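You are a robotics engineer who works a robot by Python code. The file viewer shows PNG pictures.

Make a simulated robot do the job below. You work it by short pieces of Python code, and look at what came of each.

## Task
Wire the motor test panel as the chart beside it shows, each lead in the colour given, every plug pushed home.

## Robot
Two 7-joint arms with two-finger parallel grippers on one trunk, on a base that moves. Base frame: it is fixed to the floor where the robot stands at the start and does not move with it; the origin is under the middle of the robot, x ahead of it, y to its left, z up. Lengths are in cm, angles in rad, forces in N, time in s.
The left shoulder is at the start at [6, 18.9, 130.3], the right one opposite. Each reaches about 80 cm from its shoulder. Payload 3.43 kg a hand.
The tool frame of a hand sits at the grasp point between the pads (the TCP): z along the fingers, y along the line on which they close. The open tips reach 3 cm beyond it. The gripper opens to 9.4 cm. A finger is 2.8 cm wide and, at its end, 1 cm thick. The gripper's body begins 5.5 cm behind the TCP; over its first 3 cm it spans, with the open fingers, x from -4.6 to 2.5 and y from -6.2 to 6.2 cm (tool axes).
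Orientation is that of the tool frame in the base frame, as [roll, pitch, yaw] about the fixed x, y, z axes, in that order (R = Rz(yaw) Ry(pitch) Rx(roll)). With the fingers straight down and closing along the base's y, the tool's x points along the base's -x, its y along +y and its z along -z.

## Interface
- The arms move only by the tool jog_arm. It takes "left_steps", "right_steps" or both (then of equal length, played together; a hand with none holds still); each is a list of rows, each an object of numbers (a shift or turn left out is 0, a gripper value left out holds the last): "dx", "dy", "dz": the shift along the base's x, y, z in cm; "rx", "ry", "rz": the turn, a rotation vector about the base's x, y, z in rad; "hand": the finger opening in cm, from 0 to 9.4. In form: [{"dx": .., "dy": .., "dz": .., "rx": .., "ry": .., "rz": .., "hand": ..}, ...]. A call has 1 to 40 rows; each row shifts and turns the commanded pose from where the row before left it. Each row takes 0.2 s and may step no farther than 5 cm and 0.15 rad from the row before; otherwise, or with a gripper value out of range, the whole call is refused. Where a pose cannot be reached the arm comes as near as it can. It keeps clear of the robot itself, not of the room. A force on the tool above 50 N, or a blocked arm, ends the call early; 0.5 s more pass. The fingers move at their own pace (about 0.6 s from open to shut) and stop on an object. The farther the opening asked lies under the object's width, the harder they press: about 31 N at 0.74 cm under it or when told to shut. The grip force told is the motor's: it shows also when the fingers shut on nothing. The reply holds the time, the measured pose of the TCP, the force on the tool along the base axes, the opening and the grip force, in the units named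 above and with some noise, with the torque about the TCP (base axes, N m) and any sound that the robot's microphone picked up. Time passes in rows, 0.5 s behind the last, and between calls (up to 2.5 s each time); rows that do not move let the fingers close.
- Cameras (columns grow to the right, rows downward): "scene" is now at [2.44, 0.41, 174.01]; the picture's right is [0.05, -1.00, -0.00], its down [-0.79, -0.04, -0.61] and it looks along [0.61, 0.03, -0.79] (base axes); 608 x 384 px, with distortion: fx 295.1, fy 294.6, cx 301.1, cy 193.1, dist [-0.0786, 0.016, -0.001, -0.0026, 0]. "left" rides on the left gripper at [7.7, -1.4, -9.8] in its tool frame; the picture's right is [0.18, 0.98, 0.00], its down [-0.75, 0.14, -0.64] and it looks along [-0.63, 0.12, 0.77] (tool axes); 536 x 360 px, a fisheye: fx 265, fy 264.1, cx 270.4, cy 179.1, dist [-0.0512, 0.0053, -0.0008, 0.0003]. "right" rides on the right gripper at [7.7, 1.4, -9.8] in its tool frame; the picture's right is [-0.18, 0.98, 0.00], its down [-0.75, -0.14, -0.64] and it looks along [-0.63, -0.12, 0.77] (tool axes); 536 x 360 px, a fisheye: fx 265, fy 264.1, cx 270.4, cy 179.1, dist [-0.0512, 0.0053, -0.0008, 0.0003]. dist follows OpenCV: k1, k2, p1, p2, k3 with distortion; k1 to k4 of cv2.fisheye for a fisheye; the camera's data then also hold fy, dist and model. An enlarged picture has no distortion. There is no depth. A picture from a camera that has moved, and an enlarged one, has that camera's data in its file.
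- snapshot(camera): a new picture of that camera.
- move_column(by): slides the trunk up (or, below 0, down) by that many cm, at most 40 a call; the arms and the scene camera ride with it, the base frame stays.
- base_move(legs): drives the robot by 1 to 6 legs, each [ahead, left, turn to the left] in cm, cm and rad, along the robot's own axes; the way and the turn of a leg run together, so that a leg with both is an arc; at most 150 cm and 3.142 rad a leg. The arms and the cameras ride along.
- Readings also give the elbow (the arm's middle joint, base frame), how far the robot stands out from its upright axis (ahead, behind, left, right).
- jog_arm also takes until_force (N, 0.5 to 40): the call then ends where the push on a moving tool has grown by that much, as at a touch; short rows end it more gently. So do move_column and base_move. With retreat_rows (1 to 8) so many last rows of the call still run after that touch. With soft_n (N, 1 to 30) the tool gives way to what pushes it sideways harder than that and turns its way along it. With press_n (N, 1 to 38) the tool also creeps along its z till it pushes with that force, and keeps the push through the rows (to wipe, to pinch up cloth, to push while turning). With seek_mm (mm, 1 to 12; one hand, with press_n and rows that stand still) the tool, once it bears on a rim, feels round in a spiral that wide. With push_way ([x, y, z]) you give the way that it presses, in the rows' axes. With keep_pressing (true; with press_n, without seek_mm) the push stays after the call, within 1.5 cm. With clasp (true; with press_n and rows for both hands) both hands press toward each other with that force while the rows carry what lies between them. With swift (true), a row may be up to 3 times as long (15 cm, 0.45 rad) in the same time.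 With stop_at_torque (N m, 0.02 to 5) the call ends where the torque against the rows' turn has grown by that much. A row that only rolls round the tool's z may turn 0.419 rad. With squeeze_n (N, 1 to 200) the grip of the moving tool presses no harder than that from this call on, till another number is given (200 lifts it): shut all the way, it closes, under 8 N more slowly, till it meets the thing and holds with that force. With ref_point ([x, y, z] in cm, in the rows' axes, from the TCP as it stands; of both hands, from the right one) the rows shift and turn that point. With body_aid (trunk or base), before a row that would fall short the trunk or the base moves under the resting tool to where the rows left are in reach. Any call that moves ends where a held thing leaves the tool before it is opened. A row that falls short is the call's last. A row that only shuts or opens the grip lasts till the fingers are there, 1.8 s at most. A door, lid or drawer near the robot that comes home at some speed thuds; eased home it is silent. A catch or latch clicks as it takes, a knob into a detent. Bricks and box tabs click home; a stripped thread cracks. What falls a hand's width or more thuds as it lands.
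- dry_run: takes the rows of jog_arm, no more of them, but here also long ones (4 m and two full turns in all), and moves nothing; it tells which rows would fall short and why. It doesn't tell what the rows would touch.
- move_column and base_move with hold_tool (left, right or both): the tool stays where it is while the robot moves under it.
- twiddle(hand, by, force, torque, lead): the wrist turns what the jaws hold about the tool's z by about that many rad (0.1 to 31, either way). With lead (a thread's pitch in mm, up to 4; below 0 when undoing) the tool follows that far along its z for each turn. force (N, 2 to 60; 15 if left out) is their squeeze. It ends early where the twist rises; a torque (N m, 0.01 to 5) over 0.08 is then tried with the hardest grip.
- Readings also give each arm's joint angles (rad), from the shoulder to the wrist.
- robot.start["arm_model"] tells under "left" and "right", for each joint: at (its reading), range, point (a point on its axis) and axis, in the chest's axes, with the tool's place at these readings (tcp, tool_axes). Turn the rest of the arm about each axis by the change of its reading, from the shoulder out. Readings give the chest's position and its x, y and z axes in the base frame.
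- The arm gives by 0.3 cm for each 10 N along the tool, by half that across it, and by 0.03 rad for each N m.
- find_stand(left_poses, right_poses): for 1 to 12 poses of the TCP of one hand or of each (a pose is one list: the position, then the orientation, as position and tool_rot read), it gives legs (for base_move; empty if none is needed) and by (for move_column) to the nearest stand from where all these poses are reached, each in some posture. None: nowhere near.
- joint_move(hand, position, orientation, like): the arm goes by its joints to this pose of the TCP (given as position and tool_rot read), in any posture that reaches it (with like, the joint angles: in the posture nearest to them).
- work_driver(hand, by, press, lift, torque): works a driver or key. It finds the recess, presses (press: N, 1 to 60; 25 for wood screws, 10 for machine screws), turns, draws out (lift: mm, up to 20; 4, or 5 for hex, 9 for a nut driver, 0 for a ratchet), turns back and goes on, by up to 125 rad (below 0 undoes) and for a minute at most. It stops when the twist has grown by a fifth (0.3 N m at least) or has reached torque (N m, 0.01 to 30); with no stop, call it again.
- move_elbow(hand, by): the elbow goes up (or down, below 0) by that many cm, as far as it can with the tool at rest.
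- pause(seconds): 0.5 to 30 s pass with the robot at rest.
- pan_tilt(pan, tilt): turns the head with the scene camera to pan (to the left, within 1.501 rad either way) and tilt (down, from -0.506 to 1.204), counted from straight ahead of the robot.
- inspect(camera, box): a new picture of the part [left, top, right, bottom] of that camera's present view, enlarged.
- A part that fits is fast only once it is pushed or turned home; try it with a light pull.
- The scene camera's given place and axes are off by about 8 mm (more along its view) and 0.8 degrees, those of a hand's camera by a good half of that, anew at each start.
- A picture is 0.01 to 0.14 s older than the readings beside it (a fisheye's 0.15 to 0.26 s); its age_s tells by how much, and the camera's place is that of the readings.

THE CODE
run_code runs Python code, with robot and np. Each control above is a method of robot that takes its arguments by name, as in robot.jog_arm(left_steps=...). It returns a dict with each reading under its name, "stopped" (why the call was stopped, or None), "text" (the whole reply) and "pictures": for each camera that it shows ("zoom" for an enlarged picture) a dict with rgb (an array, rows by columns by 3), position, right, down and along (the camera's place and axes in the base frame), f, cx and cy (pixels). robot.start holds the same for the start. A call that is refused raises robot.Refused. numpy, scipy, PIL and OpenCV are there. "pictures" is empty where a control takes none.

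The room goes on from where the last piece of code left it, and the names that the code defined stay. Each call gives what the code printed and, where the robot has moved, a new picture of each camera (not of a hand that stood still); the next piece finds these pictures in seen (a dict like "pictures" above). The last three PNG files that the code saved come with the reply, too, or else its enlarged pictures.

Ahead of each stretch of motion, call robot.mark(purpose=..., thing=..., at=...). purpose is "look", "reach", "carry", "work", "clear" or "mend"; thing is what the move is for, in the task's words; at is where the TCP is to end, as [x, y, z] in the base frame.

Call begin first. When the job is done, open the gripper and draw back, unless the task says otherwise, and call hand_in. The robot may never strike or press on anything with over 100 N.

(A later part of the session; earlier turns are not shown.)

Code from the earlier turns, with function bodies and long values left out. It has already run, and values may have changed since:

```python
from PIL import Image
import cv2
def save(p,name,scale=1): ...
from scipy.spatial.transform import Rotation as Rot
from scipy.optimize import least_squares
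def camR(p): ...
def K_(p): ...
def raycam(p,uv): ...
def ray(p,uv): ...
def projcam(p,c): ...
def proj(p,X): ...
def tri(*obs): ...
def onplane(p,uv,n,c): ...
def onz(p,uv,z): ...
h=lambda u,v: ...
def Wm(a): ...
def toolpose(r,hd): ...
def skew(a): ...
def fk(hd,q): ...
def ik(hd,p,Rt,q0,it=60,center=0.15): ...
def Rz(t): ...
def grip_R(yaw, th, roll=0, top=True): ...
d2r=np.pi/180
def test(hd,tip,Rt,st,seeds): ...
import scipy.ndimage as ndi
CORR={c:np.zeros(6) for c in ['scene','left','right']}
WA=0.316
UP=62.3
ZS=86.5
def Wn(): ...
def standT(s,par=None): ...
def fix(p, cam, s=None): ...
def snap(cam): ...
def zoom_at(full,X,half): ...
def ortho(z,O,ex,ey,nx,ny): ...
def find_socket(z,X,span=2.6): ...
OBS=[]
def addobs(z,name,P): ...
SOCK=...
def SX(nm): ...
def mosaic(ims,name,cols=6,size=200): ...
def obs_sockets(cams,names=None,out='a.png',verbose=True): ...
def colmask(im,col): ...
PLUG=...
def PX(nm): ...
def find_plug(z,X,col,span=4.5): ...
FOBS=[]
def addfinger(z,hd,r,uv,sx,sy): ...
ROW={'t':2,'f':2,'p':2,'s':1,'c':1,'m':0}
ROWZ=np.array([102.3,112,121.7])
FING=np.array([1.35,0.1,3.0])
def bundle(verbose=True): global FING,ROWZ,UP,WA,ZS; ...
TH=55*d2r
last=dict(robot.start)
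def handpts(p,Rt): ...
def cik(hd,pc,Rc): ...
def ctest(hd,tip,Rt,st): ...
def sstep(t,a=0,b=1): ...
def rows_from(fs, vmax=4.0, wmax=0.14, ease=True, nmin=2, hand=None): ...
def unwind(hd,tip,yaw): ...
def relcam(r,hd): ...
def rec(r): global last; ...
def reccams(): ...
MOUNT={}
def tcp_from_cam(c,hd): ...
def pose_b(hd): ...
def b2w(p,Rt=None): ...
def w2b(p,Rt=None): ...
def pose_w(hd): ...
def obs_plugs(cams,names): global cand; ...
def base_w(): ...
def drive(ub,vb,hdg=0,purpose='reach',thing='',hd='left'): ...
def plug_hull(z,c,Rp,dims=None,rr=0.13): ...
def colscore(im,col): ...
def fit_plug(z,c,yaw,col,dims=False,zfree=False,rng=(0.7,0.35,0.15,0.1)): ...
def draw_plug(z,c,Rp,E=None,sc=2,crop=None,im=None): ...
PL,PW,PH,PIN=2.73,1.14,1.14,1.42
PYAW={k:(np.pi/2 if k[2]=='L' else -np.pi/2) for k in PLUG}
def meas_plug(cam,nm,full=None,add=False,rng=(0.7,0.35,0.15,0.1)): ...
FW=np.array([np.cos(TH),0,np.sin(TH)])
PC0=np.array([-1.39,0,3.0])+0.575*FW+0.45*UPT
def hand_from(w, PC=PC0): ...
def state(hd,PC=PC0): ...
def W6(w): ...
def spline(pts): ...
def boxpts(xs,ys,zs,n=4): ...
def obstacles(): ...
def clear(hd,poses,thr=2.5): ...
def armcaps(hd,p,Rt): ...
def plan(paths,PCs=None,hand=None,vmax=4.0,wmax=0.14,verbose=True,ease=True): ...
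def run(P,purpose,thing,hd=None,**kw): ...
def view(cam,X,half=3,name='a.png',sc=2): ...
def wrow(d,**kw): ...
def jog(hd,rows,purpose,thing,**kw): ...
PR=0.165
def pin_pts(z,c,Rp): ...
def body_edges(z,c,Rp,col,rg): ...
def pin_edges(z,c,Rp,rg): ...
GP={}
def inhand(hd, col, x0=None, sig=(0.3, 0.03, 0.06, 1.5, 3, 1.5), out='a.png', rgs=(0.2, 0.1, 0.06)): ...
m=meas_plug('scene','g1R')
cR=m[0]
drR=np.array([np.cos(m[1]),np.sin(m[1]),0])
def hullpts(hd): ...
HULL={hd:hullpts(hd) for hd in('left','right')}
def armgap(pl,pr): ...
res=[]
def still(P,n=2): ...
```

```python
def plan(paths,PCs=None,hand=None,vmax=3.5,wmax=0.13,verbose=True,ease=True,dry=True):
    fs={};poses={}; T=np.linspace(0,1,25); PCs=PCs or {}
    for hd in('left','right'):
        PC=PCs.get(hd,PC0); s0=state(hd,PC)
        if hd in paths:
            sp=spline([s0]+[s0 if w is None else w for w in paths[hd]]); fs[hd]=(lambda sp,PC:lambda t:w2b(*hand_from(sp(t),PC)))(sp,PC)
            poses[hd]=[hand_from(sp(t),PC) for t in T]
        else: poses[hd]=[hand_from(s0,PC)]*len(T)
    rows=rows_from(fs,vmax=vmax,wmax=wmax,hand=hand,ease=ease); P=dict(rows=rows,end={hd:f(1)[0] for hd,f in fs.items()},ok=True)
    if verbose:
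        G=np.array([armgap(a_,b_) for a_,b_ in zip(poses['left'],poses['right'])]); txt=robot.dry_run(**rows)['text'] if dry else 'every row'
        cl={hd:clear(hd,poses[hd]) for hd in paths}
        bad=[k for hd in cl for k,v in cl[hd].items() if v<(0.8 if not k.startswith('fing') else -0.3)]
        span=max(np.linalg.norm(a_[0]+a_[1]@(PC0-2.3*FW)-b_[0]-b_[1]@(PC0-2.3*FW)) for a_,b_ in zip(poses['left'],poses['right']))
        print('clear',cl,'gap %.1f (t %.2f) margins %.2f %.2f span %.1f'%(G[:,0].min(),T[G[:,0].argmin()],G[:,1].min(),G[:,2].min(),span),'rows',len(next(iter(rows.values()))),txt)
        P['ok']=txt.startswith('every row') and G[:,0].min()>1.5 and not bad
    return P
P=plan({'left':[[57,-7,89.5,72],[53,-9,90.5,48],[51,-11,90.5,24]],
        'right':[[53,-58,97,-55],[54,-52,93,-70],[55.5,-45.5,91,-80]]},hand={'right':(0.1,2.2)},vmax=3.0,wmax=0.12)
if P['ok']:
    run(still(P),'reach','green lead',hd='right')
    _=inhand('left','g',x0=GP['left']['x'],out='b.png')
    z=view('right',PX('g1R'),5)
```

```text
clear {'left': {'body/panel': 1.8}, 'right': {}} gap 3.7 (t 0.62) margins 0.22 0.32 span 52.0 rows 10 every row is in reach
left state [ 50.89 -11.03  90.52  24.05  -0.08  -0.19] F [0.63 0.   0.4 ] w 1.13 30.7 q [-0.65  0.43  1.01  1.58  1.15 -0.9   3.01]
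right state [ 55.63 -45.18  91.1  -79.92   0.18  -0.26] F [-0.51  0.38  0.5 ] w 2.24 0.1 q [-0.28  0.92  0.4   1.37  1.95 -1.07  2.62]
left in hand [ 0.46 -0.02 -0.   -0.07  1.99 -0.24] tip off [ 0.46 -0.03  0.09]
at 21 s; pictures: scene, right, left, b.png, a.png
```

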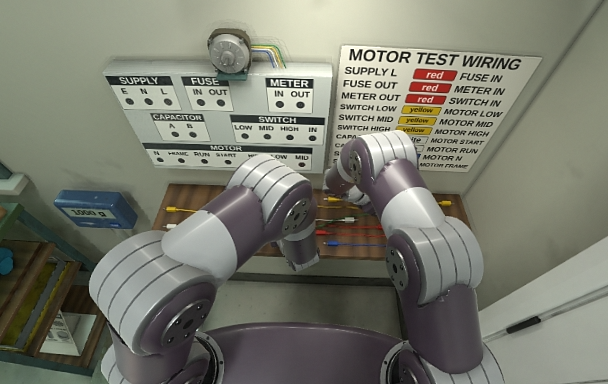

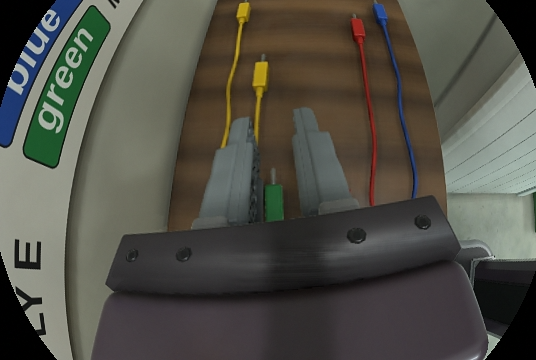

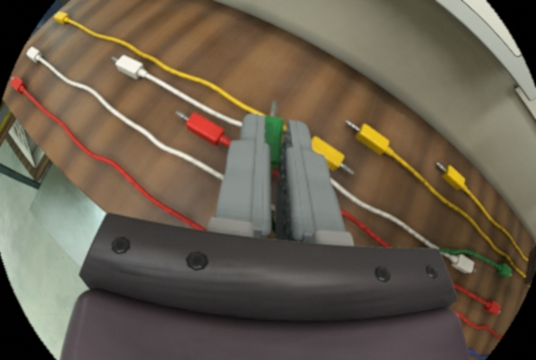

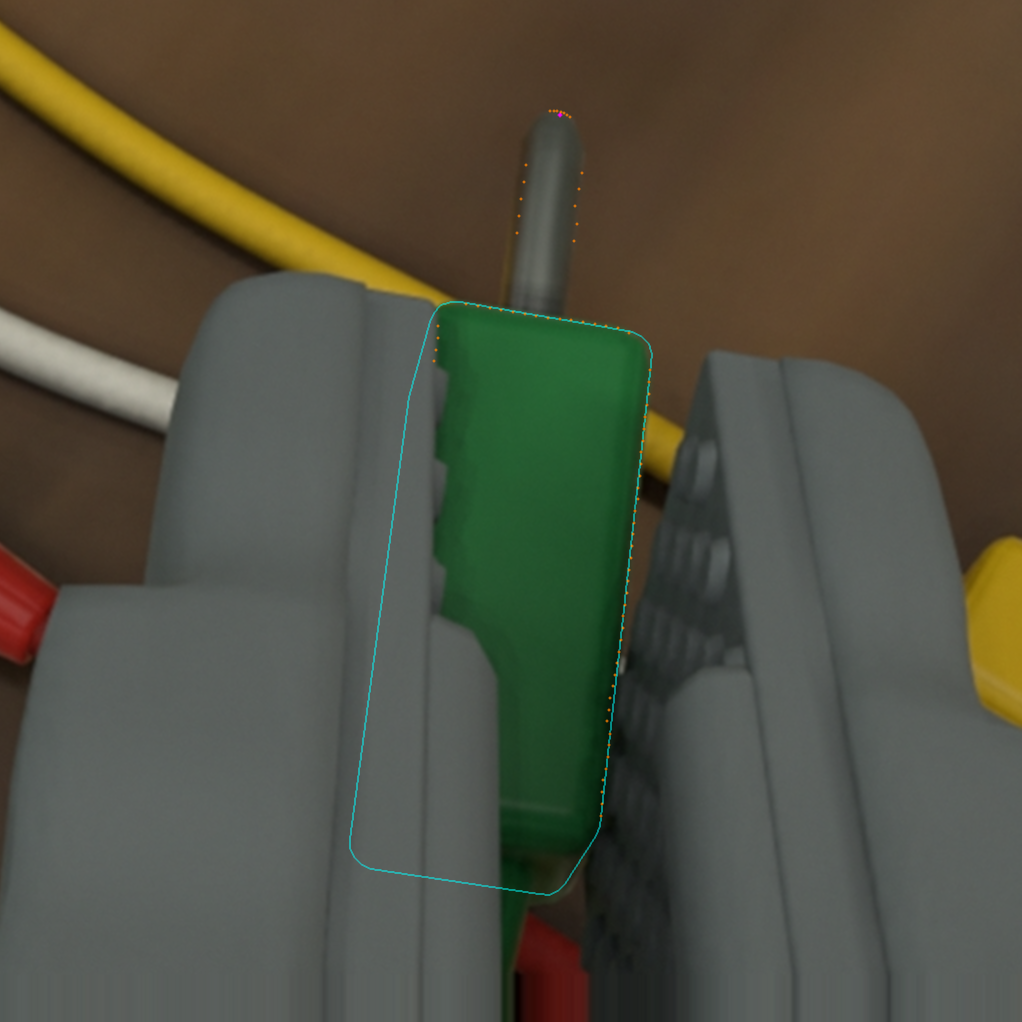

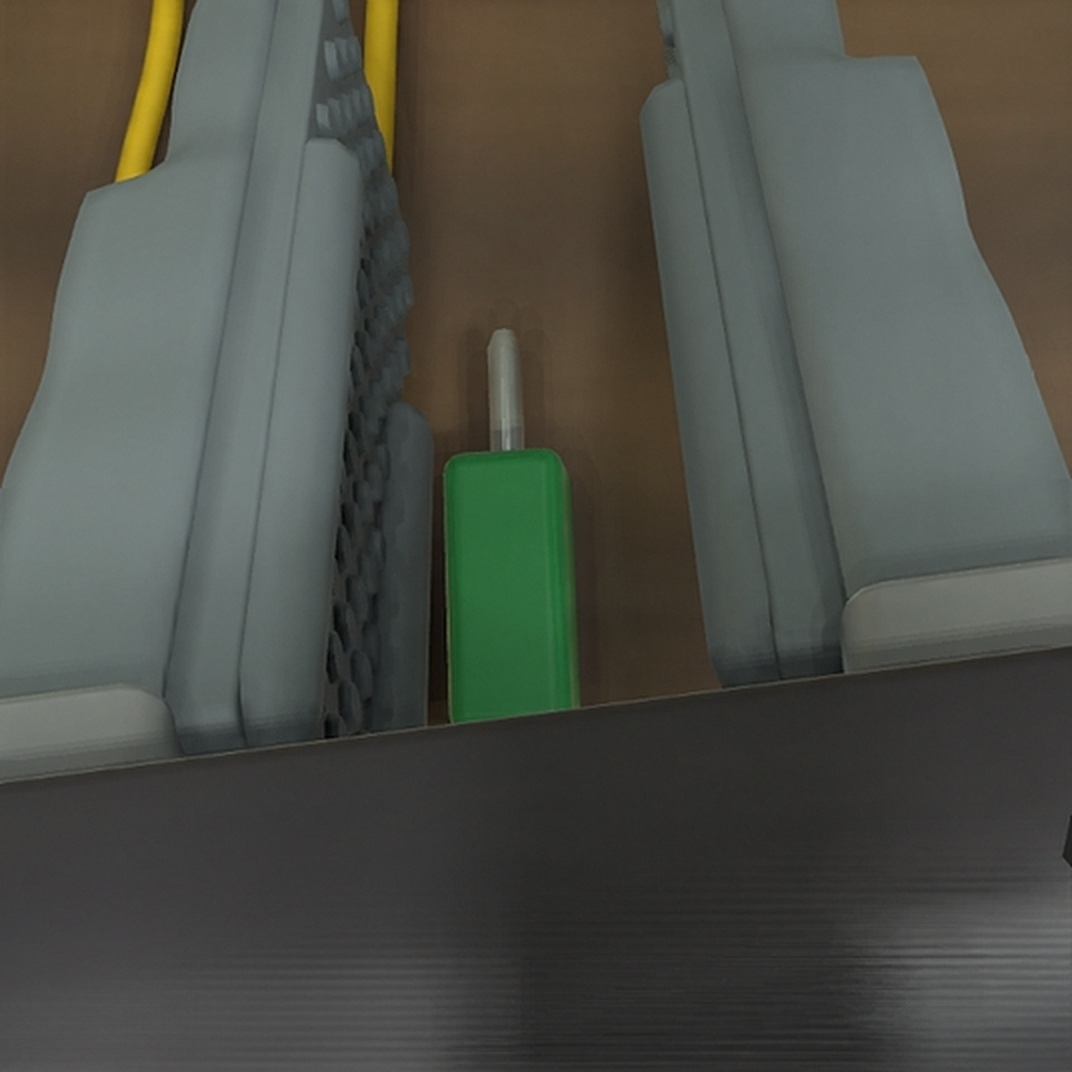

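```python
ims=[]
for cam,names in [('right',['y2R','y3R','r2R','b1R']),('left',['w2L','r3L','y2L','y3L','y1L'])]:
    full=snap(cam)
    for nm in names:
        m=meas_plug(cam,nm,full,add=nm in('y2R','y3R','r2R','b1R','w2L','y2L','y3L'))
        if m: print(cam,nm,m[0],m[0]-PX(nm),round(m[1]/d2r,1),round(m[2],3)); ims.append((cam[0]+nm,m[3]))
full=snap('scene')
for nm in ['y2R','y3R','r2R','b1R','y2L','y3L','b1L']:
    m=meas_plug('scene',nm,full,add=nm in('y3R','y3L','b1L'))
    if m: print('scene',nm,m[0],m[0]-PX(nm),round(m[1]/d2r,1),round(m[2],3)); ims.append(('s'+nm,m[3]))
tip=onz(z,h(503,328),ZS+PH/2); fr=onz(z,h(503,450),ZS+PH); print(tip,fr)
c,yaw,dm,e,E=fit_plug(z,tip+[0,2.78,0],-88*d2r,'g',rng=(0.3,0.15,0.1)); print(c,yaw/d2r,e); ims.append(('g',draw_plug(z,c,Rz(yaw),E,crop=3)))
mosaic(ims,'a.png',cols=6,size=200)
```

```text
right y2R [ 58.1  -53.48  86.59] [0.07 0.2  0.  ] -90.4 0.002
right y3R [ 60.94 -63.45  86.59] [0.09 0.22 0.  ] -89.7 0.005
right r2R [ 48.81 -59.78  86.59] [0.19 0.32 0.  ] -89.8 0.005
right b1R [ 46.1  -63.22  86.59] [1.1  0.28 0.  ] -110.8 0.034
left w2L [52.76  3.92 86.59] [0.09 0.21 0.  ] 92.6 0.018
left r3L [51.27 -5.96 86.59] [0.11 0.09 0.  ] 90.5 0.016
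left y2L [ 58.27 -17.54  86.59] [ 0.06 -0.19  0.  ] 89.7 0.003
left y3L [ 60.75 -27.62  86.59] [0.04 0.05 0.  ] 90.3 0.004
left y1L [54.65 22.25 86.59] [0.05 0.27 0.  ] 90.0 0.011
scene y2R [ 58.34 -53.7   86.59] [ 0.31 -0.02  0.  ] -111.8 0.086
scene y3R [ 60.9  -63.66  86.59] [0.04 0.01 0.  ] -89.5 0.003
scene r2R [ 49.37 -60.71  86.59] [ 0.74 -0.61  0.  ] -37.0 0.052
scene b1R [ 45.28 -63.56  86.59] [ 0.28 -0.06  0.  ] -103.2 0.062
scene y2L [ 58.01 -17.06  86.59] [-0.2   0.28  0.  ] 138.6 0.016
scene y3L [ 60.74 -27.45  86.59] [0.03 0.21 0.  ] 90.6 0.008
scene b1L [ 45.32 -27.17  86.59] [ 0.11 -0.03  0.  ] 90.2 0.009
[ 56.54 -44.98  86.59] [ 56.37 -43.56  87.16]
[ 56.28 -42.22  86.59] -84.58968935102502 0.008063372727089915
at 21 s; pictures: a.png
```

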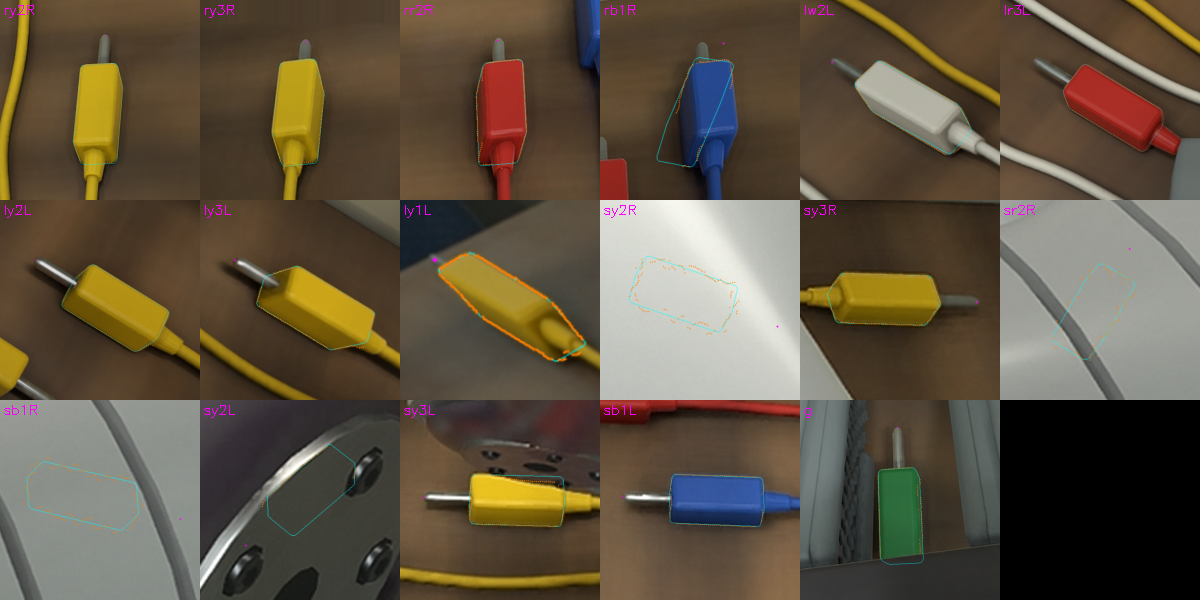

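```python
OBS[:]=[o for i,o in enumerate(OBS) if not(o['name']=='y3L' and o['cam']=='scene')]
bundle()
z=view('right',PX('g1R'),5,None); c,yaw,dm,e,E=fit_plug(z,np.r_[c[:2],ZS+PH/2],yaw,'g',rng=(0.3,0.15,0.1)); print(c,yaw/d2r,e)
PLUG['g1R']=tuple(c[:2]); PYAW['g1R']=yaw
dr=np.array([np.cos(yaw),np.sin(yaw),0]); yw=-80
P=plan({'right':[[*(c+0.6*dr+[0,0,2.8]),yw],[*(c+0.1*dr+[0,0,1.2]),yw],[*(c+0.1*dr+[0,0,0.03]),yw]]},vmax=1.6)
if P['ok']:
    run(still(P),'reach','green lead')
    z=view('right',PX('g1R'),3)
    o=fit_plug(z,c,yaw,'g',rng=(0.3,0.15,0.1)); print(o[:4]); o=fit_plug(z,o[0],o[1],'g',zfree=True,rng=(0.06,0.06)); print(o[:4])
    Image.fromarray(draw_plug(z,o[0],Rz(o[1]),o[4],crop=3)).save('a.png')
```

```text
scene [0.09 0.16 0.53] [-0.49  0.68  0.21] sd [0.24 0.26 0.21]
left [-0.13 -0.02  0.61] [ 0.31  0.24 -0.03] sd [0.05 0.06 0.09]
right [-0.34  0.35  0.06] [0.14 0.05 0.35] sd [0.03 0.07 0.09]
WA 0.3190 UP 60.40 ZS 85.94 [0.   0.08 0.15] rows [102.47 112.15 121.77] [0.09 0.09 0.1 ] fing [1.39 0.09 3.03] {0: array([0., 0., 0.])}
rms 0.03856057980952176
('scene', 0, 'y2L', array([ 0.01, -0.16,  0.04]))
('left', 0, 'w2L', array([ 0.08, -0.04,  0.02]))
('left', 'f', (-1, 1), array([0.07, 0.01, 0.05]))
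('right', 0, 'mMID', array([ 0.01, -0.06, -0.06]))
('left', 0, 'w2L', array([-0.07,  0.03, -0.04]))
[ 56.29 -42.23  86.51] -84.95499625299507 0.013076281051284756
clear {'right': {}} gap 3.4 (t 1.00) margins 0.21 0.58 span 31.6 rows 6 every row is in reach
right state [ 56.2  -42.38  86.62 -80.11  -0.03   0.52] F [-1.2  -0.76  4.1 ] w 2.24 0.1 q [-0.34  1.1   0.37  1.2   2.   -1.11  2.63]
(array([ 56.11, -42.25,  86.51]), np.float64(-1.4918495125157183), array([2.73, 1.14, 1.14]), np.float64(0.012025021169819461))
(array([ 56.08, -42.15,  86.71]), np.float64(-1.483341866416457), array([2.73, 1.14, 1.14]), np.float64(0.008258604212682322))
at 23 s; pictures: scene, right, a.png
```

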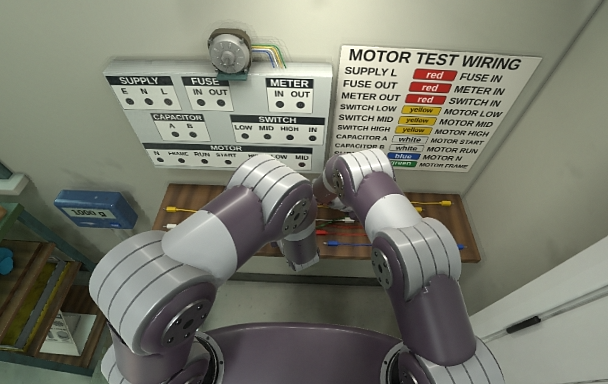

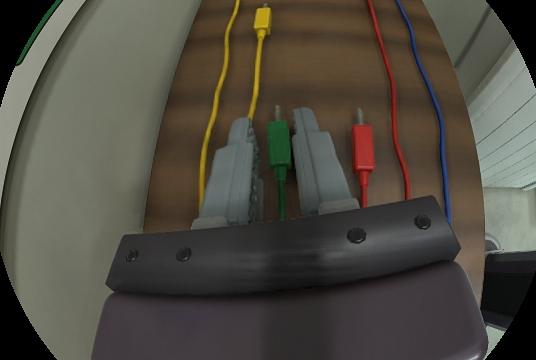

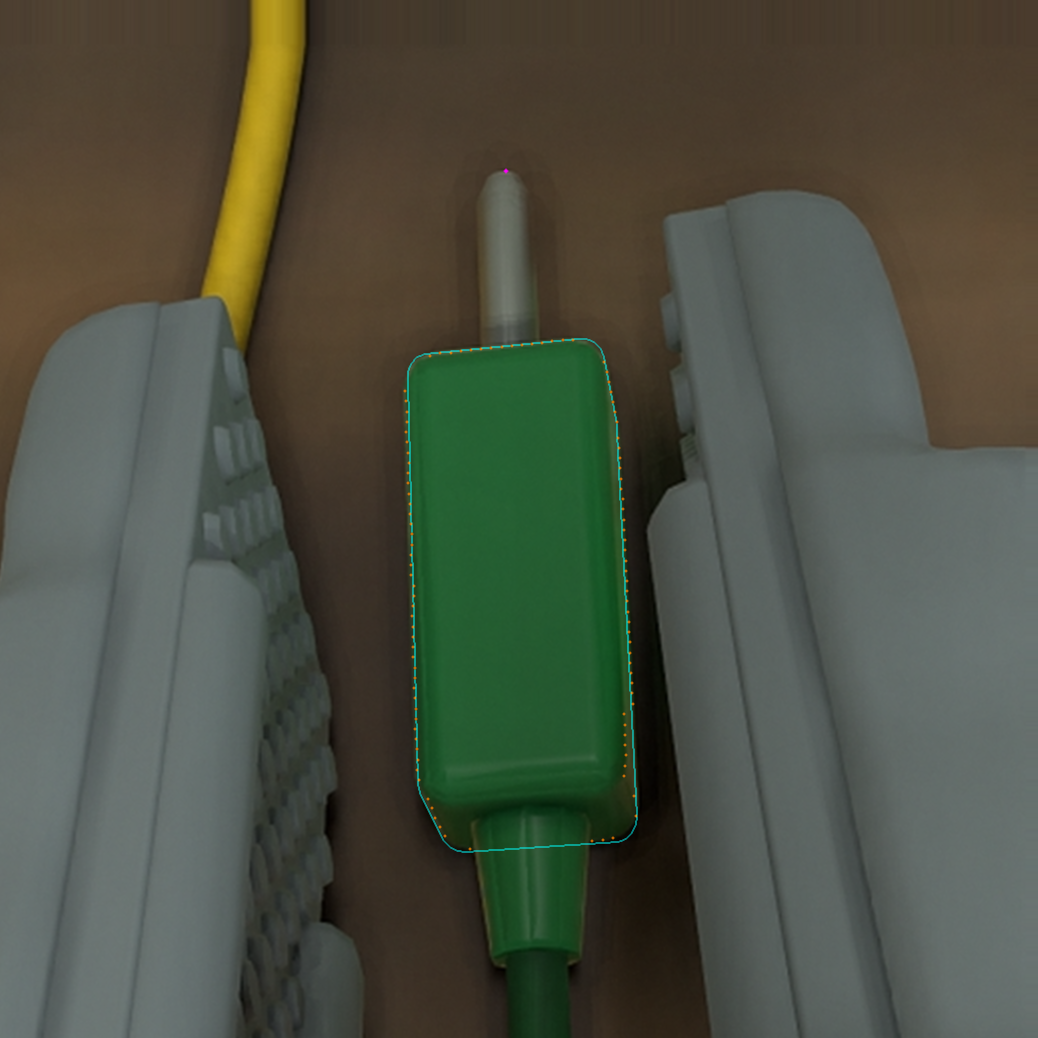

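```python
p,Rt=pose_w('right'); F=b2w(np.array(last['right_ft_force'])); M=b2w(np.array(last['right_moment']))*100
print(F,M,last['text'])
for y in(-1.6,0,1.6): print(y,np.cross(Rt@np.array([-1.39,y,3.0]),F))
print(Rt[:,1])
full=snap('right'); 
for uv in [(249,117),(253,105),(257,70)]: print(onz(full,uv,ZS+0.2))
zl2=view('left',PX('g1R'),6,'b.png')
```

```text
[-1.2  -0.76  4.1 ] [-6.3 -9.5 -1. ] time: 22.6
left_position: [50.07, 4.03, 92.9]
left_tool_rot: [3.137, -0.957, 0.741]
left_ft_force: [0.2, 0.3, -0.3]
left_mean force: [-0.33, -0.22, 0.24]
left_moment: [0.01, 0.02, 0.0]
left_width: 1.12
left_grip_force: 30.9
left_joint angles: [-0.649, 0.431, 1.009, 1.581, 1.147, -0.904, 3.012]
left_elbow: [31.22, -5.06, 131.16]
right_position: [65.74, -20.64, 89.08]
right_tool_rot: [-3.141, -0.969, -1.078]
right_ft_force: [-0.9, -1.1, 4.1]
right_mean force: [-0.05, -0.28, 3.11]
right_moment: [-0.03, -0.11, -0.01]
right_width: 2.24
right_grip_force: 0.1
right_joint angles: [-0.337, 1.103, 0.368, 1.204, 2.002, -1.108, 2.627]
right_elbow: [45.33, -15.22, 123.3]
right joints allow a turn about the tool's z of: [0.349, -5.585]
trunk travel left (down, up): [-75.5, 23.5]
robot x, y, heading: [9.45, -17.42, 0.32]
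stands out: [56.2, 26.3, 28.1, 27.2]
chest position: [9.91, -17.44, 118.09]
chest axes: [[0.9497, 0.3131, -0.0016], [-0.3131, 0.9497, 0.0001], [0.0015, 0.0004, 1.0]]
head pan, tilt: [0.052, 0.915]
-1.6 [-7.85 -4.23 -3.08]
0 [-8.98  2.23 -2.21]
1.6 [-10.11   8.69  -1.34]
[-0.99 -0.17  0.  ]
[ 58.24 -44.43  86.14]
[ 58.05 -45.34  86.14]
[ 58.05 -48.37  86.14]
at 23 s; pictures: b.png
```

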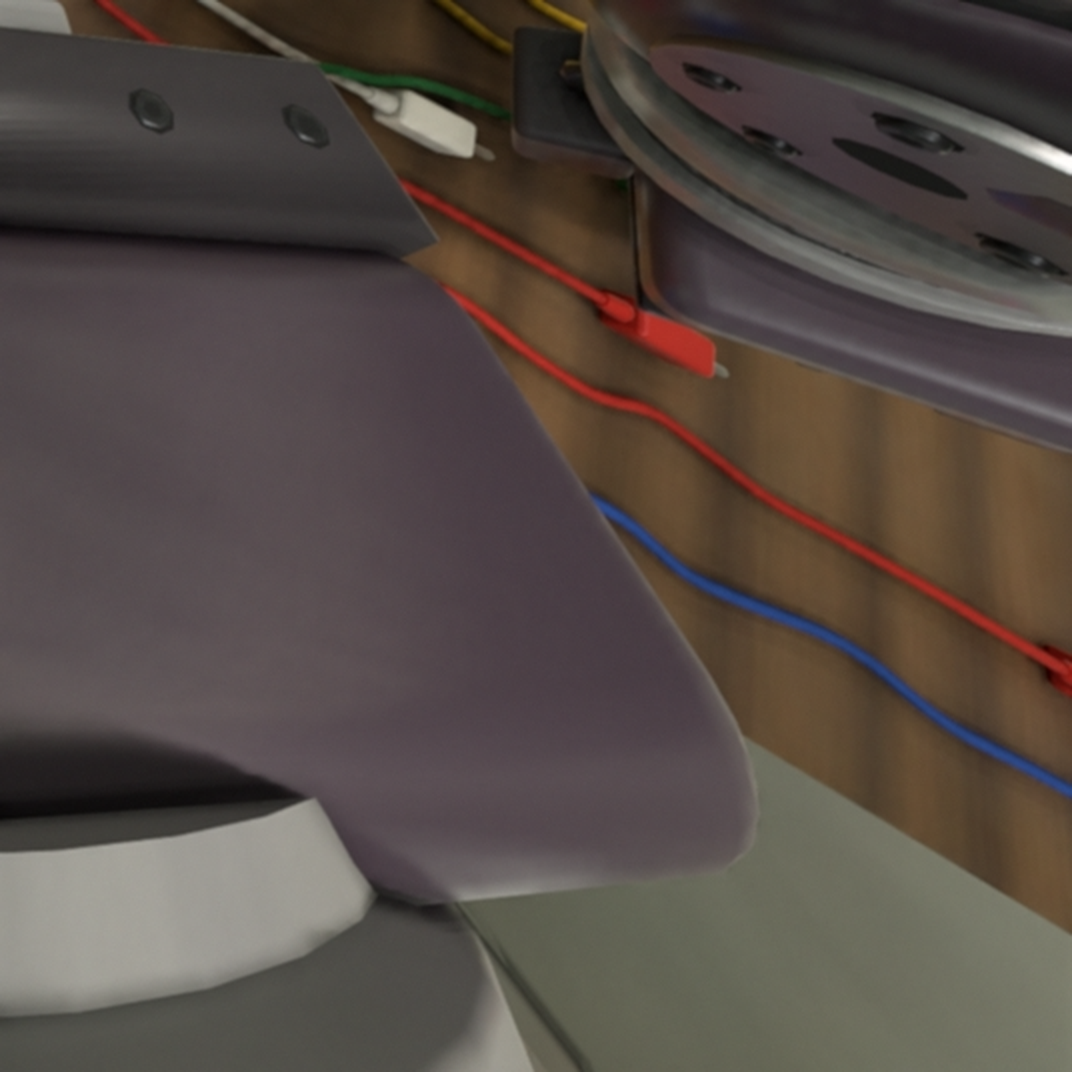

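```python
def run(P,purpose,thing,hd=None,**kw):
    hd=hd or next(iter(P['end'])); robot.mark(purpose=purpose,thing=thing,at=list(map(float,P['end'][hd])))
    r=rec(robot.jog_arm(**P['rows'],**kw))
    for h_ in P['end']: print(h_,'state',state(h_),'F',b2w(np.array(r.get(h_+'_mean force',r[h_+'_ft_force']))),'w',r[h_+'_width'],r[h_+'_grip_force'],'q',np.array(r[h_+'_joint angles']))
    if r['stopped']: print('STOPPED',r['stopped'])
    ex=[l for l in r['text'].split('\n') if not l.startswith(('left','right','time','trunk','robot x','stands','chest','head'))]
    if ex: print(ex)
    return r
r=jog('right',[dict(hand=0.0),dict(dx=0),dict(dx=0)],'reach','green lead')
_=inhand('right','g',x0=[0,0,0,0,0,0],rgs=(0.5,0.3,0.15,0.08,0.06))
```

```text
right state [ 56.21 -42.42  86.68 -79.99   0.05   0.65] F [0.36 0.27 3.6 ] w 1.09 31.0 q [-0.34  1.1   0.37  1.2   2.   -1.11  2.63]
right in hand [-0.13 -0.   -0.01  0.64 -0.76  1.12] tip off [-0.13  0.05 -0.05]
at 24 s; pictures: scene, right, a.png
```

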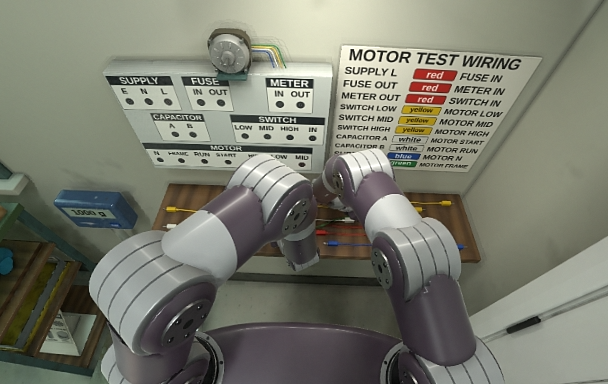

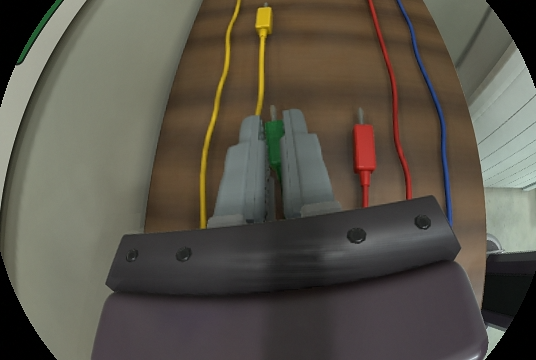

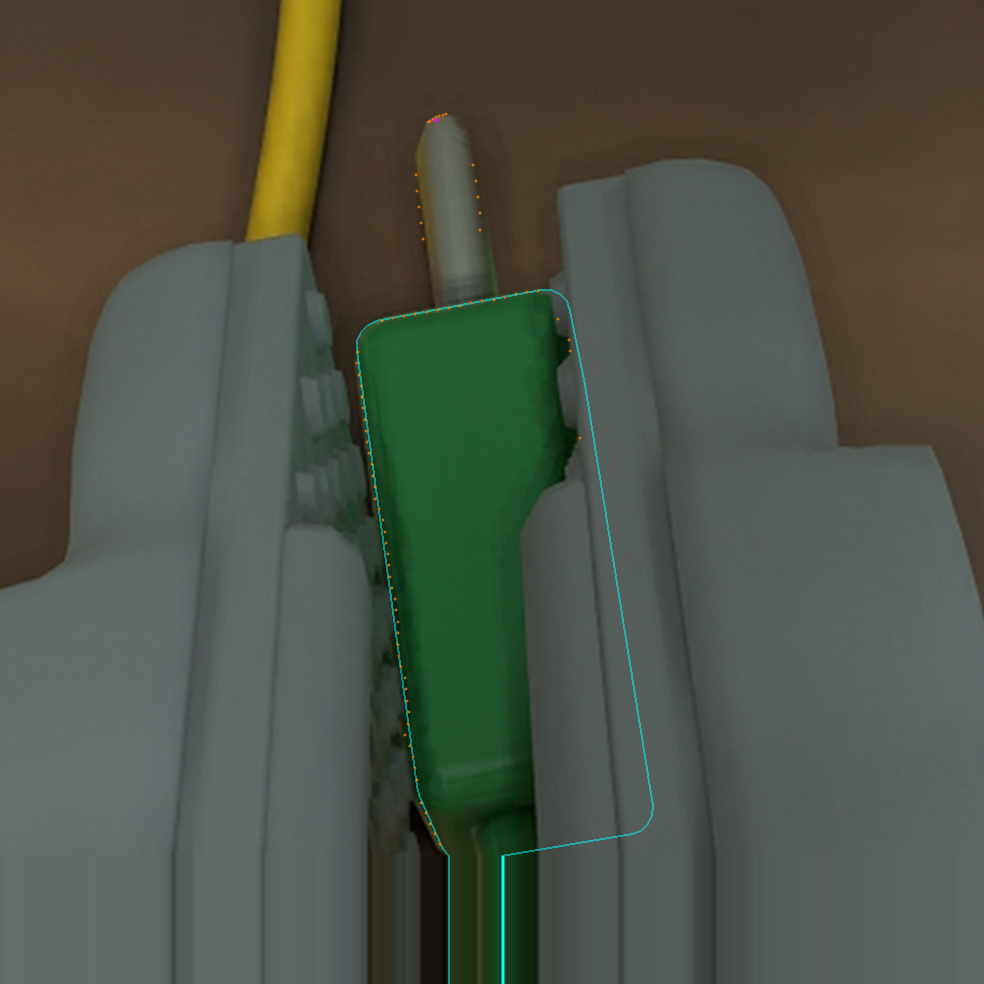

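```python
P=plan({'left':[[51,-11.3,93,24,3],[50.5,-9,98,24,8],[50,-3,104,22,12],[49,2,109,20,15]],
        'right':[[56,-41.5,90,-78],[53,-38,95,-50],[51,-29,100,-15],[51,-19,103,0]]},vmax=3.2,wmax=0.12)
```

```text
clear {'left': {}, 'right': {}} gap -1.5 (t 0.38) margins 0.21 0.28 span 29.3 rows 14 every row is in reach
at 24 s; pictures: scene
```

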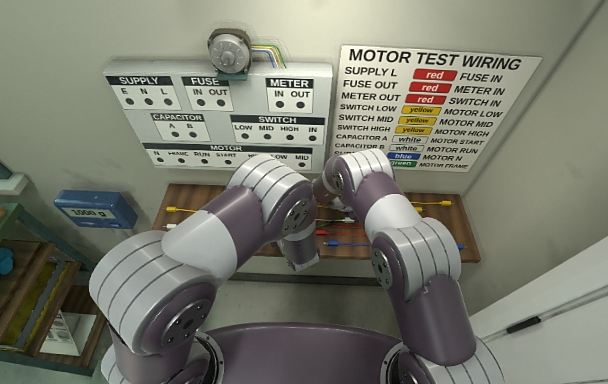

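```python
def evalpath(paths,n=17):
    T=np.linspace(0,1,n); S={hd:state(hd) for hd in('left','right')}
    return S
def optpath(paths,spanmax=30.0,want=4.0,S=None,minmg=0.2):
    from scipy.optimize import minimize
    S=S or {hd:state(hd) for hd in('left','right')}; T=np.linspace(0,1,13)[1:]
    hs=list(paths); A0={hd:np.array([W6(w) for w in paths[hd]]) for hd in hs}; sc=np.array([1,1,1,5.]); n={hd:len(A0[hd])-1 for hd in hs}
    def mk(x):
        o={};i=0
        for hd in hs: A=A0[hd].copy(); A[:-1,:4]+=x[i:i+4*n[hd]].reshape(-1,4)*sc; i+=4*n[hd]; o[hd]=A
        return o
    def res(x):
        Pp=mk(x); ps={hd:[hand_from(w) for w in (spline([S[hd]]+list(Pp[hd]))(T) if hd in hs else [S[hd]]*len(T))] for hd in S}
        G=np.array([armgap(a_,b_) for a_,b_ in zip(ps['left'],ps['right'])])
        sp=np.array([np.linalg.norm(a_[0]+a_[1]@(PC0-2.3*FW)-b_[0]-b_[1]@(PC0-2.3*FW)) for a_,b_ in zip(ps['left'],ps['right'])])
        cl=[min(list(clear(hd,ps[hd],2.0).values())+[2.0]) for hd in hs]
        return np.r_[np.maximum(want-G[:,0],0),2*np.maximum(sp-spanmax,0),10*np.maximum(minmg-np.maximum(G[:,1:],-.5),0).ravel(),3*(2.0-np.array(cl)),0.15*x]
    s=least_squares(res,np.zeros(4*sum(n.values())),diff_step=None,max_nfev=12,x_scale=1.0)
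    return {hd:[list(w) for w in A] for hd,A in mk(s.x).items()}
import time; t0=time.time()
pa=optpath({'left':[[51,-11.5,92,24,2],[50,-11,95,18,5],[50,-5,103,18,10],[49,2,109,20,15]],'right':[[56,-42,90,-78],[56,-41,96,-45],[53,-33,100,-8],[51,-19,103,0]]})
print(time.time()-t0,{k:np.array(v) for k,v in pa.items()})
P=plan(pa,vmax=3.2,wmax=0.12)
```

```text
29.45190143585205 {'left': array([[ 50.53, -10.73,  91.52,  19.37,   2.  ,   0.  ],
       [ 49.61, -10.3 ,  94.6 ,  13.95,   5.  ,   0.  ],
       [ 49.91,  -4.82, 102.9 ,  16.98,  10.  ,   0.  ],
       [ 49.  ,   2.  , 109.  ,  20.  ,  15.  ,   0.  ]]), 'right': array([[ 56.47, -42.77,  90.48, -77.83,   0.  ,   0.  ],
       [ 56.39, -41.7 ,  96.4 , -44.49,   0.  ,   0.  ],
       [ 53.09, -33.18, 100.1 ,  -7.79,   0.  ,   0.  ],
       [ 51.  , -19.  , 103.  ,   0.  ,   0.  ,   0.  ]])}
clear {'left': {}, 'right': {}} gap 3.0 (t 1.00) margins 0.21 0.22 span 29.7 rows 16 every row is in reach
at 24 s; pictures: scene
```

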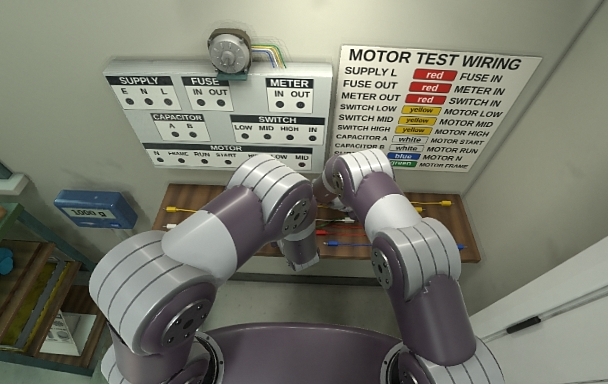

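```python
pa['left'][-1]=[49,4,109,16,16]; pa['right'][-1]=[51,-20,103,0]
P=plan(pa,vmax=3.2,wmax=0.12)
if P['ok']:
    r=run(P,'carry','green lead',hd='right')
    if not r['stopped']:
        r=drive(0,3,purpose='carry',thing='green lead',hd='right')
        print(state('left'),state('right'))
        _=inhand('left','g',x0=GP['left']['x'],out='a.png'); _=inhand('right','g',x0=GP['right']['x'],out='b.png')
```

```text
clear {'left': {}, 'right': {}} gap 3.2 (t 0.00) margins 0.21 0.21 span 29.7 rows 16 every row is in reach
left state [ 48.98   4.05 108.99  15.74  16.21   0.15] F [ 0.03  0.09 -0.3 ] w 1.12 31.0 q [-0.19 -0.21  0.76  2.17  0.94 -0.69  2.4 ]
right state [ 51.16 -20.09 102.54  -0.28  -0.45  -0.39] F [ 0.09 -0.03 -0.4 ] w 1.09 31.5 q [-0.69  0.18  0.7   1.95  0.92 -0.73  2.82]
drive None [0.04 2.93 0.  ]
[ 45.6   26.71 109.06  15.81  15.93  -0.08] [ 47.75   2.7  102.68   0.15  -0.3   -0.48]
left in hand [ 0.45 -0.01  0.    0.07  1.78  0.03] tip off [ 0.45 -0.01  0.09]
right in hand [-0.12 -0.    0.01  0.2  -0.6  -0.09] tip off [-0.12 -0.01 -0.02]
at 30 s; pictures: scene, right, left, a.png, b.png
```

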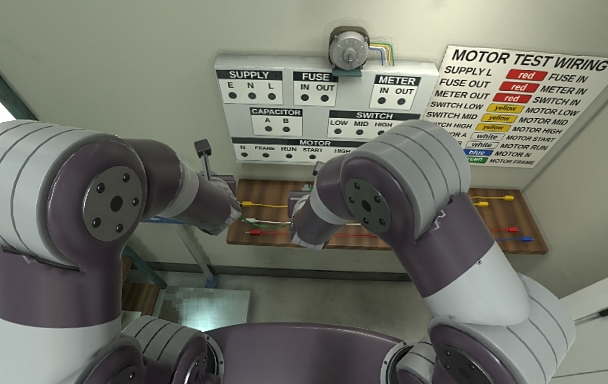

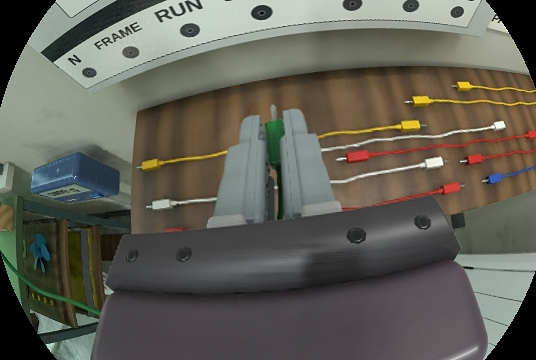

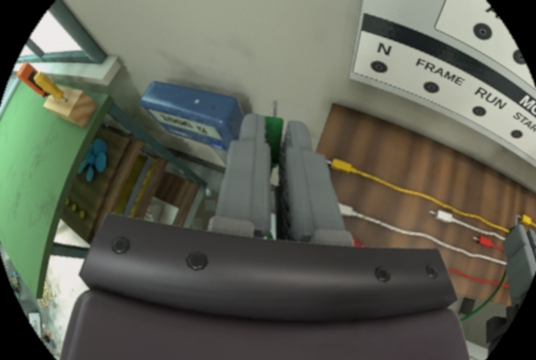

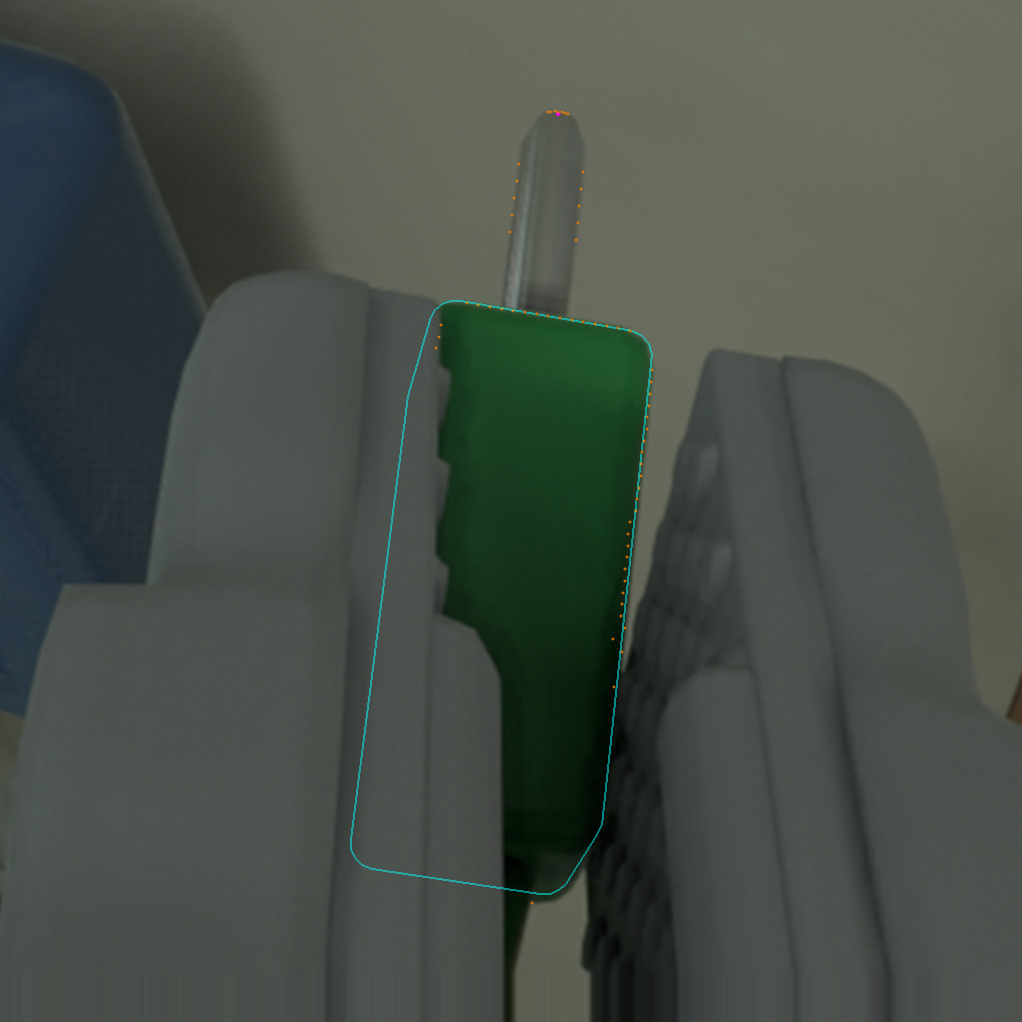

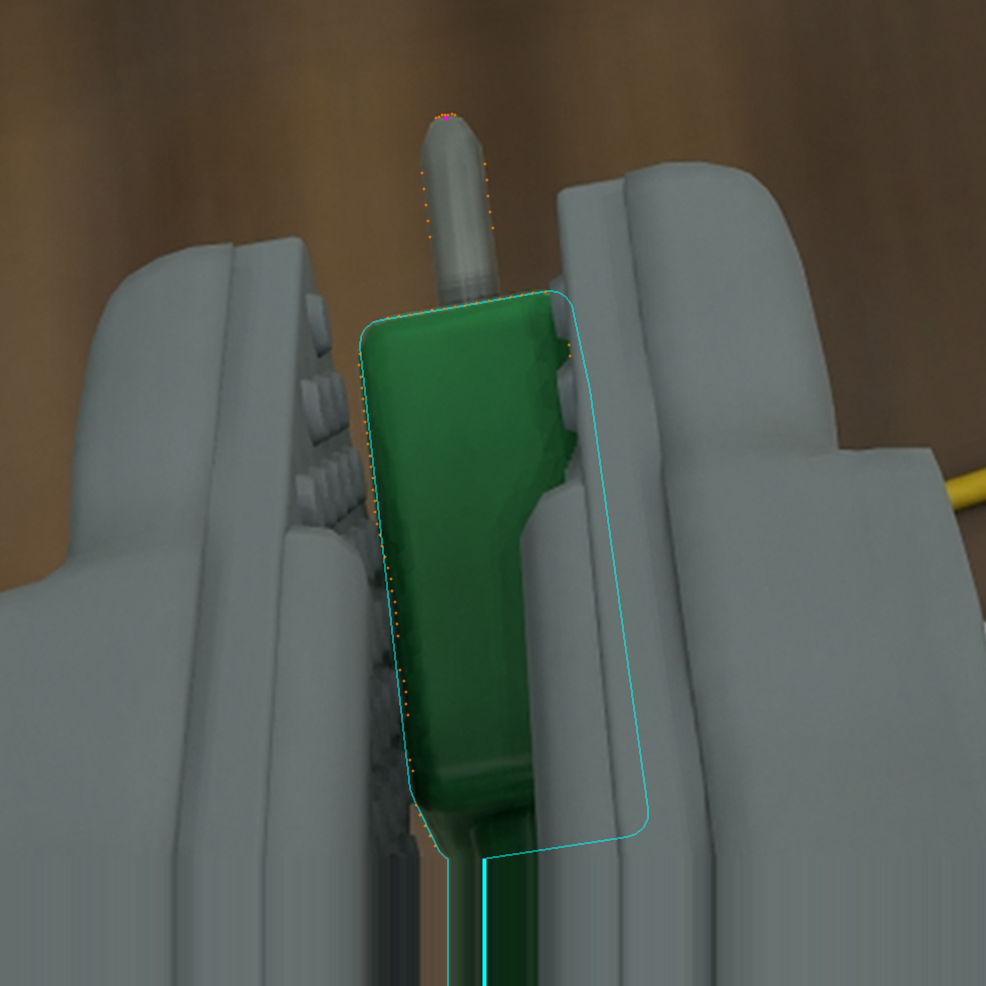

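```python
obs_sockets(['scene','left','right'],out='a.png')
def bundle(verbose=True):
    global WA,UP,ZS,ROWZ,FING
    socks=sorted({o['name'] for o in OBS if o['name'] in SOCK}); plugs=sorted({o['name'] for o in OBS if o['name'] not in SOCK}); cams=['scene','left','right']
    shots=sorted({(o['cam'],)+tuple(np.round(o['o'],3)) for o in OBS}); si=np.array([shots.index((o['cam'],)+tuple(np.round(o['o'],3))) for o in OBS])
    names=socks+plugs; li=np.array([names.index(o['name']) for o in OBS]); ci=np.array([cams.index(o['cam']) for o in OBS])
    O=np.array([o['o'] for o in OBS]);RR=np.array([o['R'] for o in OBS]);D=np.array([o['d'] for o in OBS]); isp=li>=len(socks); rowi=[ROW[s[0]] for s in socks]
    x0=np.r_[np.concatenate([CORR[c] for c in cams]),WA,UP,ZS,ROWZ,FING,[SOCK[s][0] for s in socks],np.ravel([PLUG0.get(p,PLUG[p]) for p in plugs]),np.zeros(6*len(shots))]
    i1=27;i2=i1+len(socks);i3=i2+2*len(plugs)
    def res(x,det=False):
        C=x[:18].reshape(3,6); CR=Rot.from_rotvec(C[:,3:]).as_matrix(); wa,up,zs=x[18:21]; rz=x[21:24]; fg=x[24:27]; Ww=Wm(wa); SH=x[i3:].reshape(-1,6)
        LM=np.r_[np.c_[np.full(len(socks),up),x[i1:i2],rz[rowi]],np.c_[x[i2:i3].reshape(-1,2),np.full(len(plugs),zs+PH/2)]]
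        oo=(O+np.einsum('nij,nj->ni',RR,C[ci,:3]))@Ww.T+SH[si,:3]; d=np.einsum('nij,nj->ni',RR,np.einsum('nij,nj->ni',CR[ci],D))@Ww.T; d=d+np.cross(SH[si,3:],d); d/=np.linalg.norm(d,axis=1)[:,None]
        v=LM[li]-oo; e=v-d*(v*d).sum(1)[:,None]; sg=np.where(isp,0.04,0.012)+0.0003*np.linalg.norm(v,axis=1); out=[(e/sg[:,None]).ravel()]
        for o in FOBS:
            k=cams.index(o['cam']); o_=o['o']+o['R']@C[k,:3]; d_=o['R']@CR[k]@o['d']; v_=np.array([o['sx']*fg[0],o['sy']*(o['w']/2+fg[1]),fg[2]])-o_
            out.append((v_-d_*(v_@d_))/0.04)
        out+=[C[0]/[.5,.5,1,.008,.008,.008],C[1]/[.3,.3,.4,.005,.005,.005],C[2]/[.3,.3,.4,.005,.005,.005],(fg-[1.35,0.1,3.0])/[.1,.15,.08],(SH/[.1,.1,.1,.001,.001,.001]).ravel()]
        return (e,SH) if det else np.concatenate(out)
    s=least_squares(res,x0,loss='soft_l1',f_scale=2.5,x_scale='jac'); x=s.x; sd=np.sqrt(np.diag(np.linalg.pinv(s.jac.T@s.jac)))
    for i,c in enumerate(cams): CORR[c]=x[6*i:6*i+6]
    WA,UP,ZS=x[18:21]; ROWZ=x[21:24]; FING=x[24:27]
    for i,nm in enumerate(socks): SOCK[nm]=(x[i1+i],ROWZ[ROW[nm[0]]])
    for i,p in enumerate(plugs): PLUG0[p]=tuple(x[i2+2*i:i2+2*i+2])
    if verbose:
        for i,c in enumerate(cams): print(c,CORR[c][:3],CORR[c][3:]*57.3,'sd',sd[6*i:6*i+3],sd[6*i+3:6*i+6]*57.3)
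        print('WA %.4f UP %.2f ZS %.2f'%(WA,UP,ZS),sd[18:21],'rows',ROWZ,sd[21:24],'fing',FING)
        e,SH=res(x,True); n_=np.linalg.norm(e,axis=1); print('rms sock %.3f plug %.3f'%(np.sqrt((n_[~isp]**2).mean()),np.sqrt((n_[isp]**2).mean())),[(OBS[i]['cam'],OBS[i]['name'],round(n_[i],2)) for i in np.argsort(-n_)[:4]])
        print('shot shift rms',np.sqrt((SH**2).mean(0))*[1,1,1,57,57,57])
PLUG0={}
bundle(); print({k:round(float(v[0]),2) for k,v in SOCK.items()})
```

```text
scene tIN [-0.05 -0.01]
scene tOUT [-0.05  0.  ]
scene fOUT [-0.06  0.  ]
scene sLOW [-0.07 -0.01]
scene sMID [-0.07 -0.01]
scene mRUN [-0.09  0.03]
scene mN [-0.02  0.03]
scene pE [-0.07 -0.  ]
scene pN [-0.07 -0.  ]
scene pL [-0.07  0.01]
scene fIN [-0.07 -0.  ]
scene cA [-0.06 -0.02]
scene cB [-0.06 -0.01]
scene mFRAME [-0.1   0.06]
scene mSTART [-0.06  0.07]
left mRUN [-0.01 -0.02]
left mN [ 0.08 -0.03]
left cA [ 0.04 -0.03]
left cB [ 0.06 -0.03]
left mFRAME [-0.02 -0.03]
left mSTART [0.02 0.  ]
right mLOW [ 0.15 -0.11]
right mMID [ 0.12 -0.11]
right mRUN [ 0.15 -0.09]
right mN [ 0.22 -0.07]
right mFRAME [ 0.15 -0.08]
right mSTART [ 0.16 -0.1 ]
scene [-0.01  0.16  0.49] [-0.52  0.72  0.17] sd [0.16 0.16 0.16] [0.11 0.1  0.08]
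left [-0.15  0.    0.66] [ 0.45  0.29 -0.05] sd [0.04 0.05 0.1 ] [0.09 0.12 0.09]
right [-0.33  0.36  0.06] [0.17 0.06 0.25] sd [0.03 0.06 0.1 ] [0.15 0.08 0.08]
WA 0.3203 UP 60.39 ZS 85.95 [0.   0.08 0.15] rows [102.45 112.09 121.74] [0.1  0.09 0.09] fing [1.39 0.09 3.04]
rms sock 0.006 plug 0.019 [('scene', 'y2L', np.float64(0.05)), ('right', 'b1L', np.float64(0.03)), ('left', 'w2L', np.float64(0.03)), ('left', 'w2L', np.float64(0.03))]
shot shift rms [0.03 0.06 0.03 0.01 0.01 0.01]
{'tIN': -12.73, 'tOUT': -17.25, 'fOUT': 0.3, 'sLOW': -3.7, 'sMID': -9.22, 'sHIGH': -14.74, 'sIN': -20.26, 'mHIGH': -5.72, 'mLOW': -11.74, 'mMID': -17.76, 'mRUN': 8.84, 'mN': 21.36, 'pE': 21.35, 'pN': 16.84, 'pL': 12.33, 'fIN': 4.82, 'cA': 13.84, 'cB': 9.33, 'mFRAME': 15.34, 'mSTART': 2.3}
at 30 s; pictures: a.png
```

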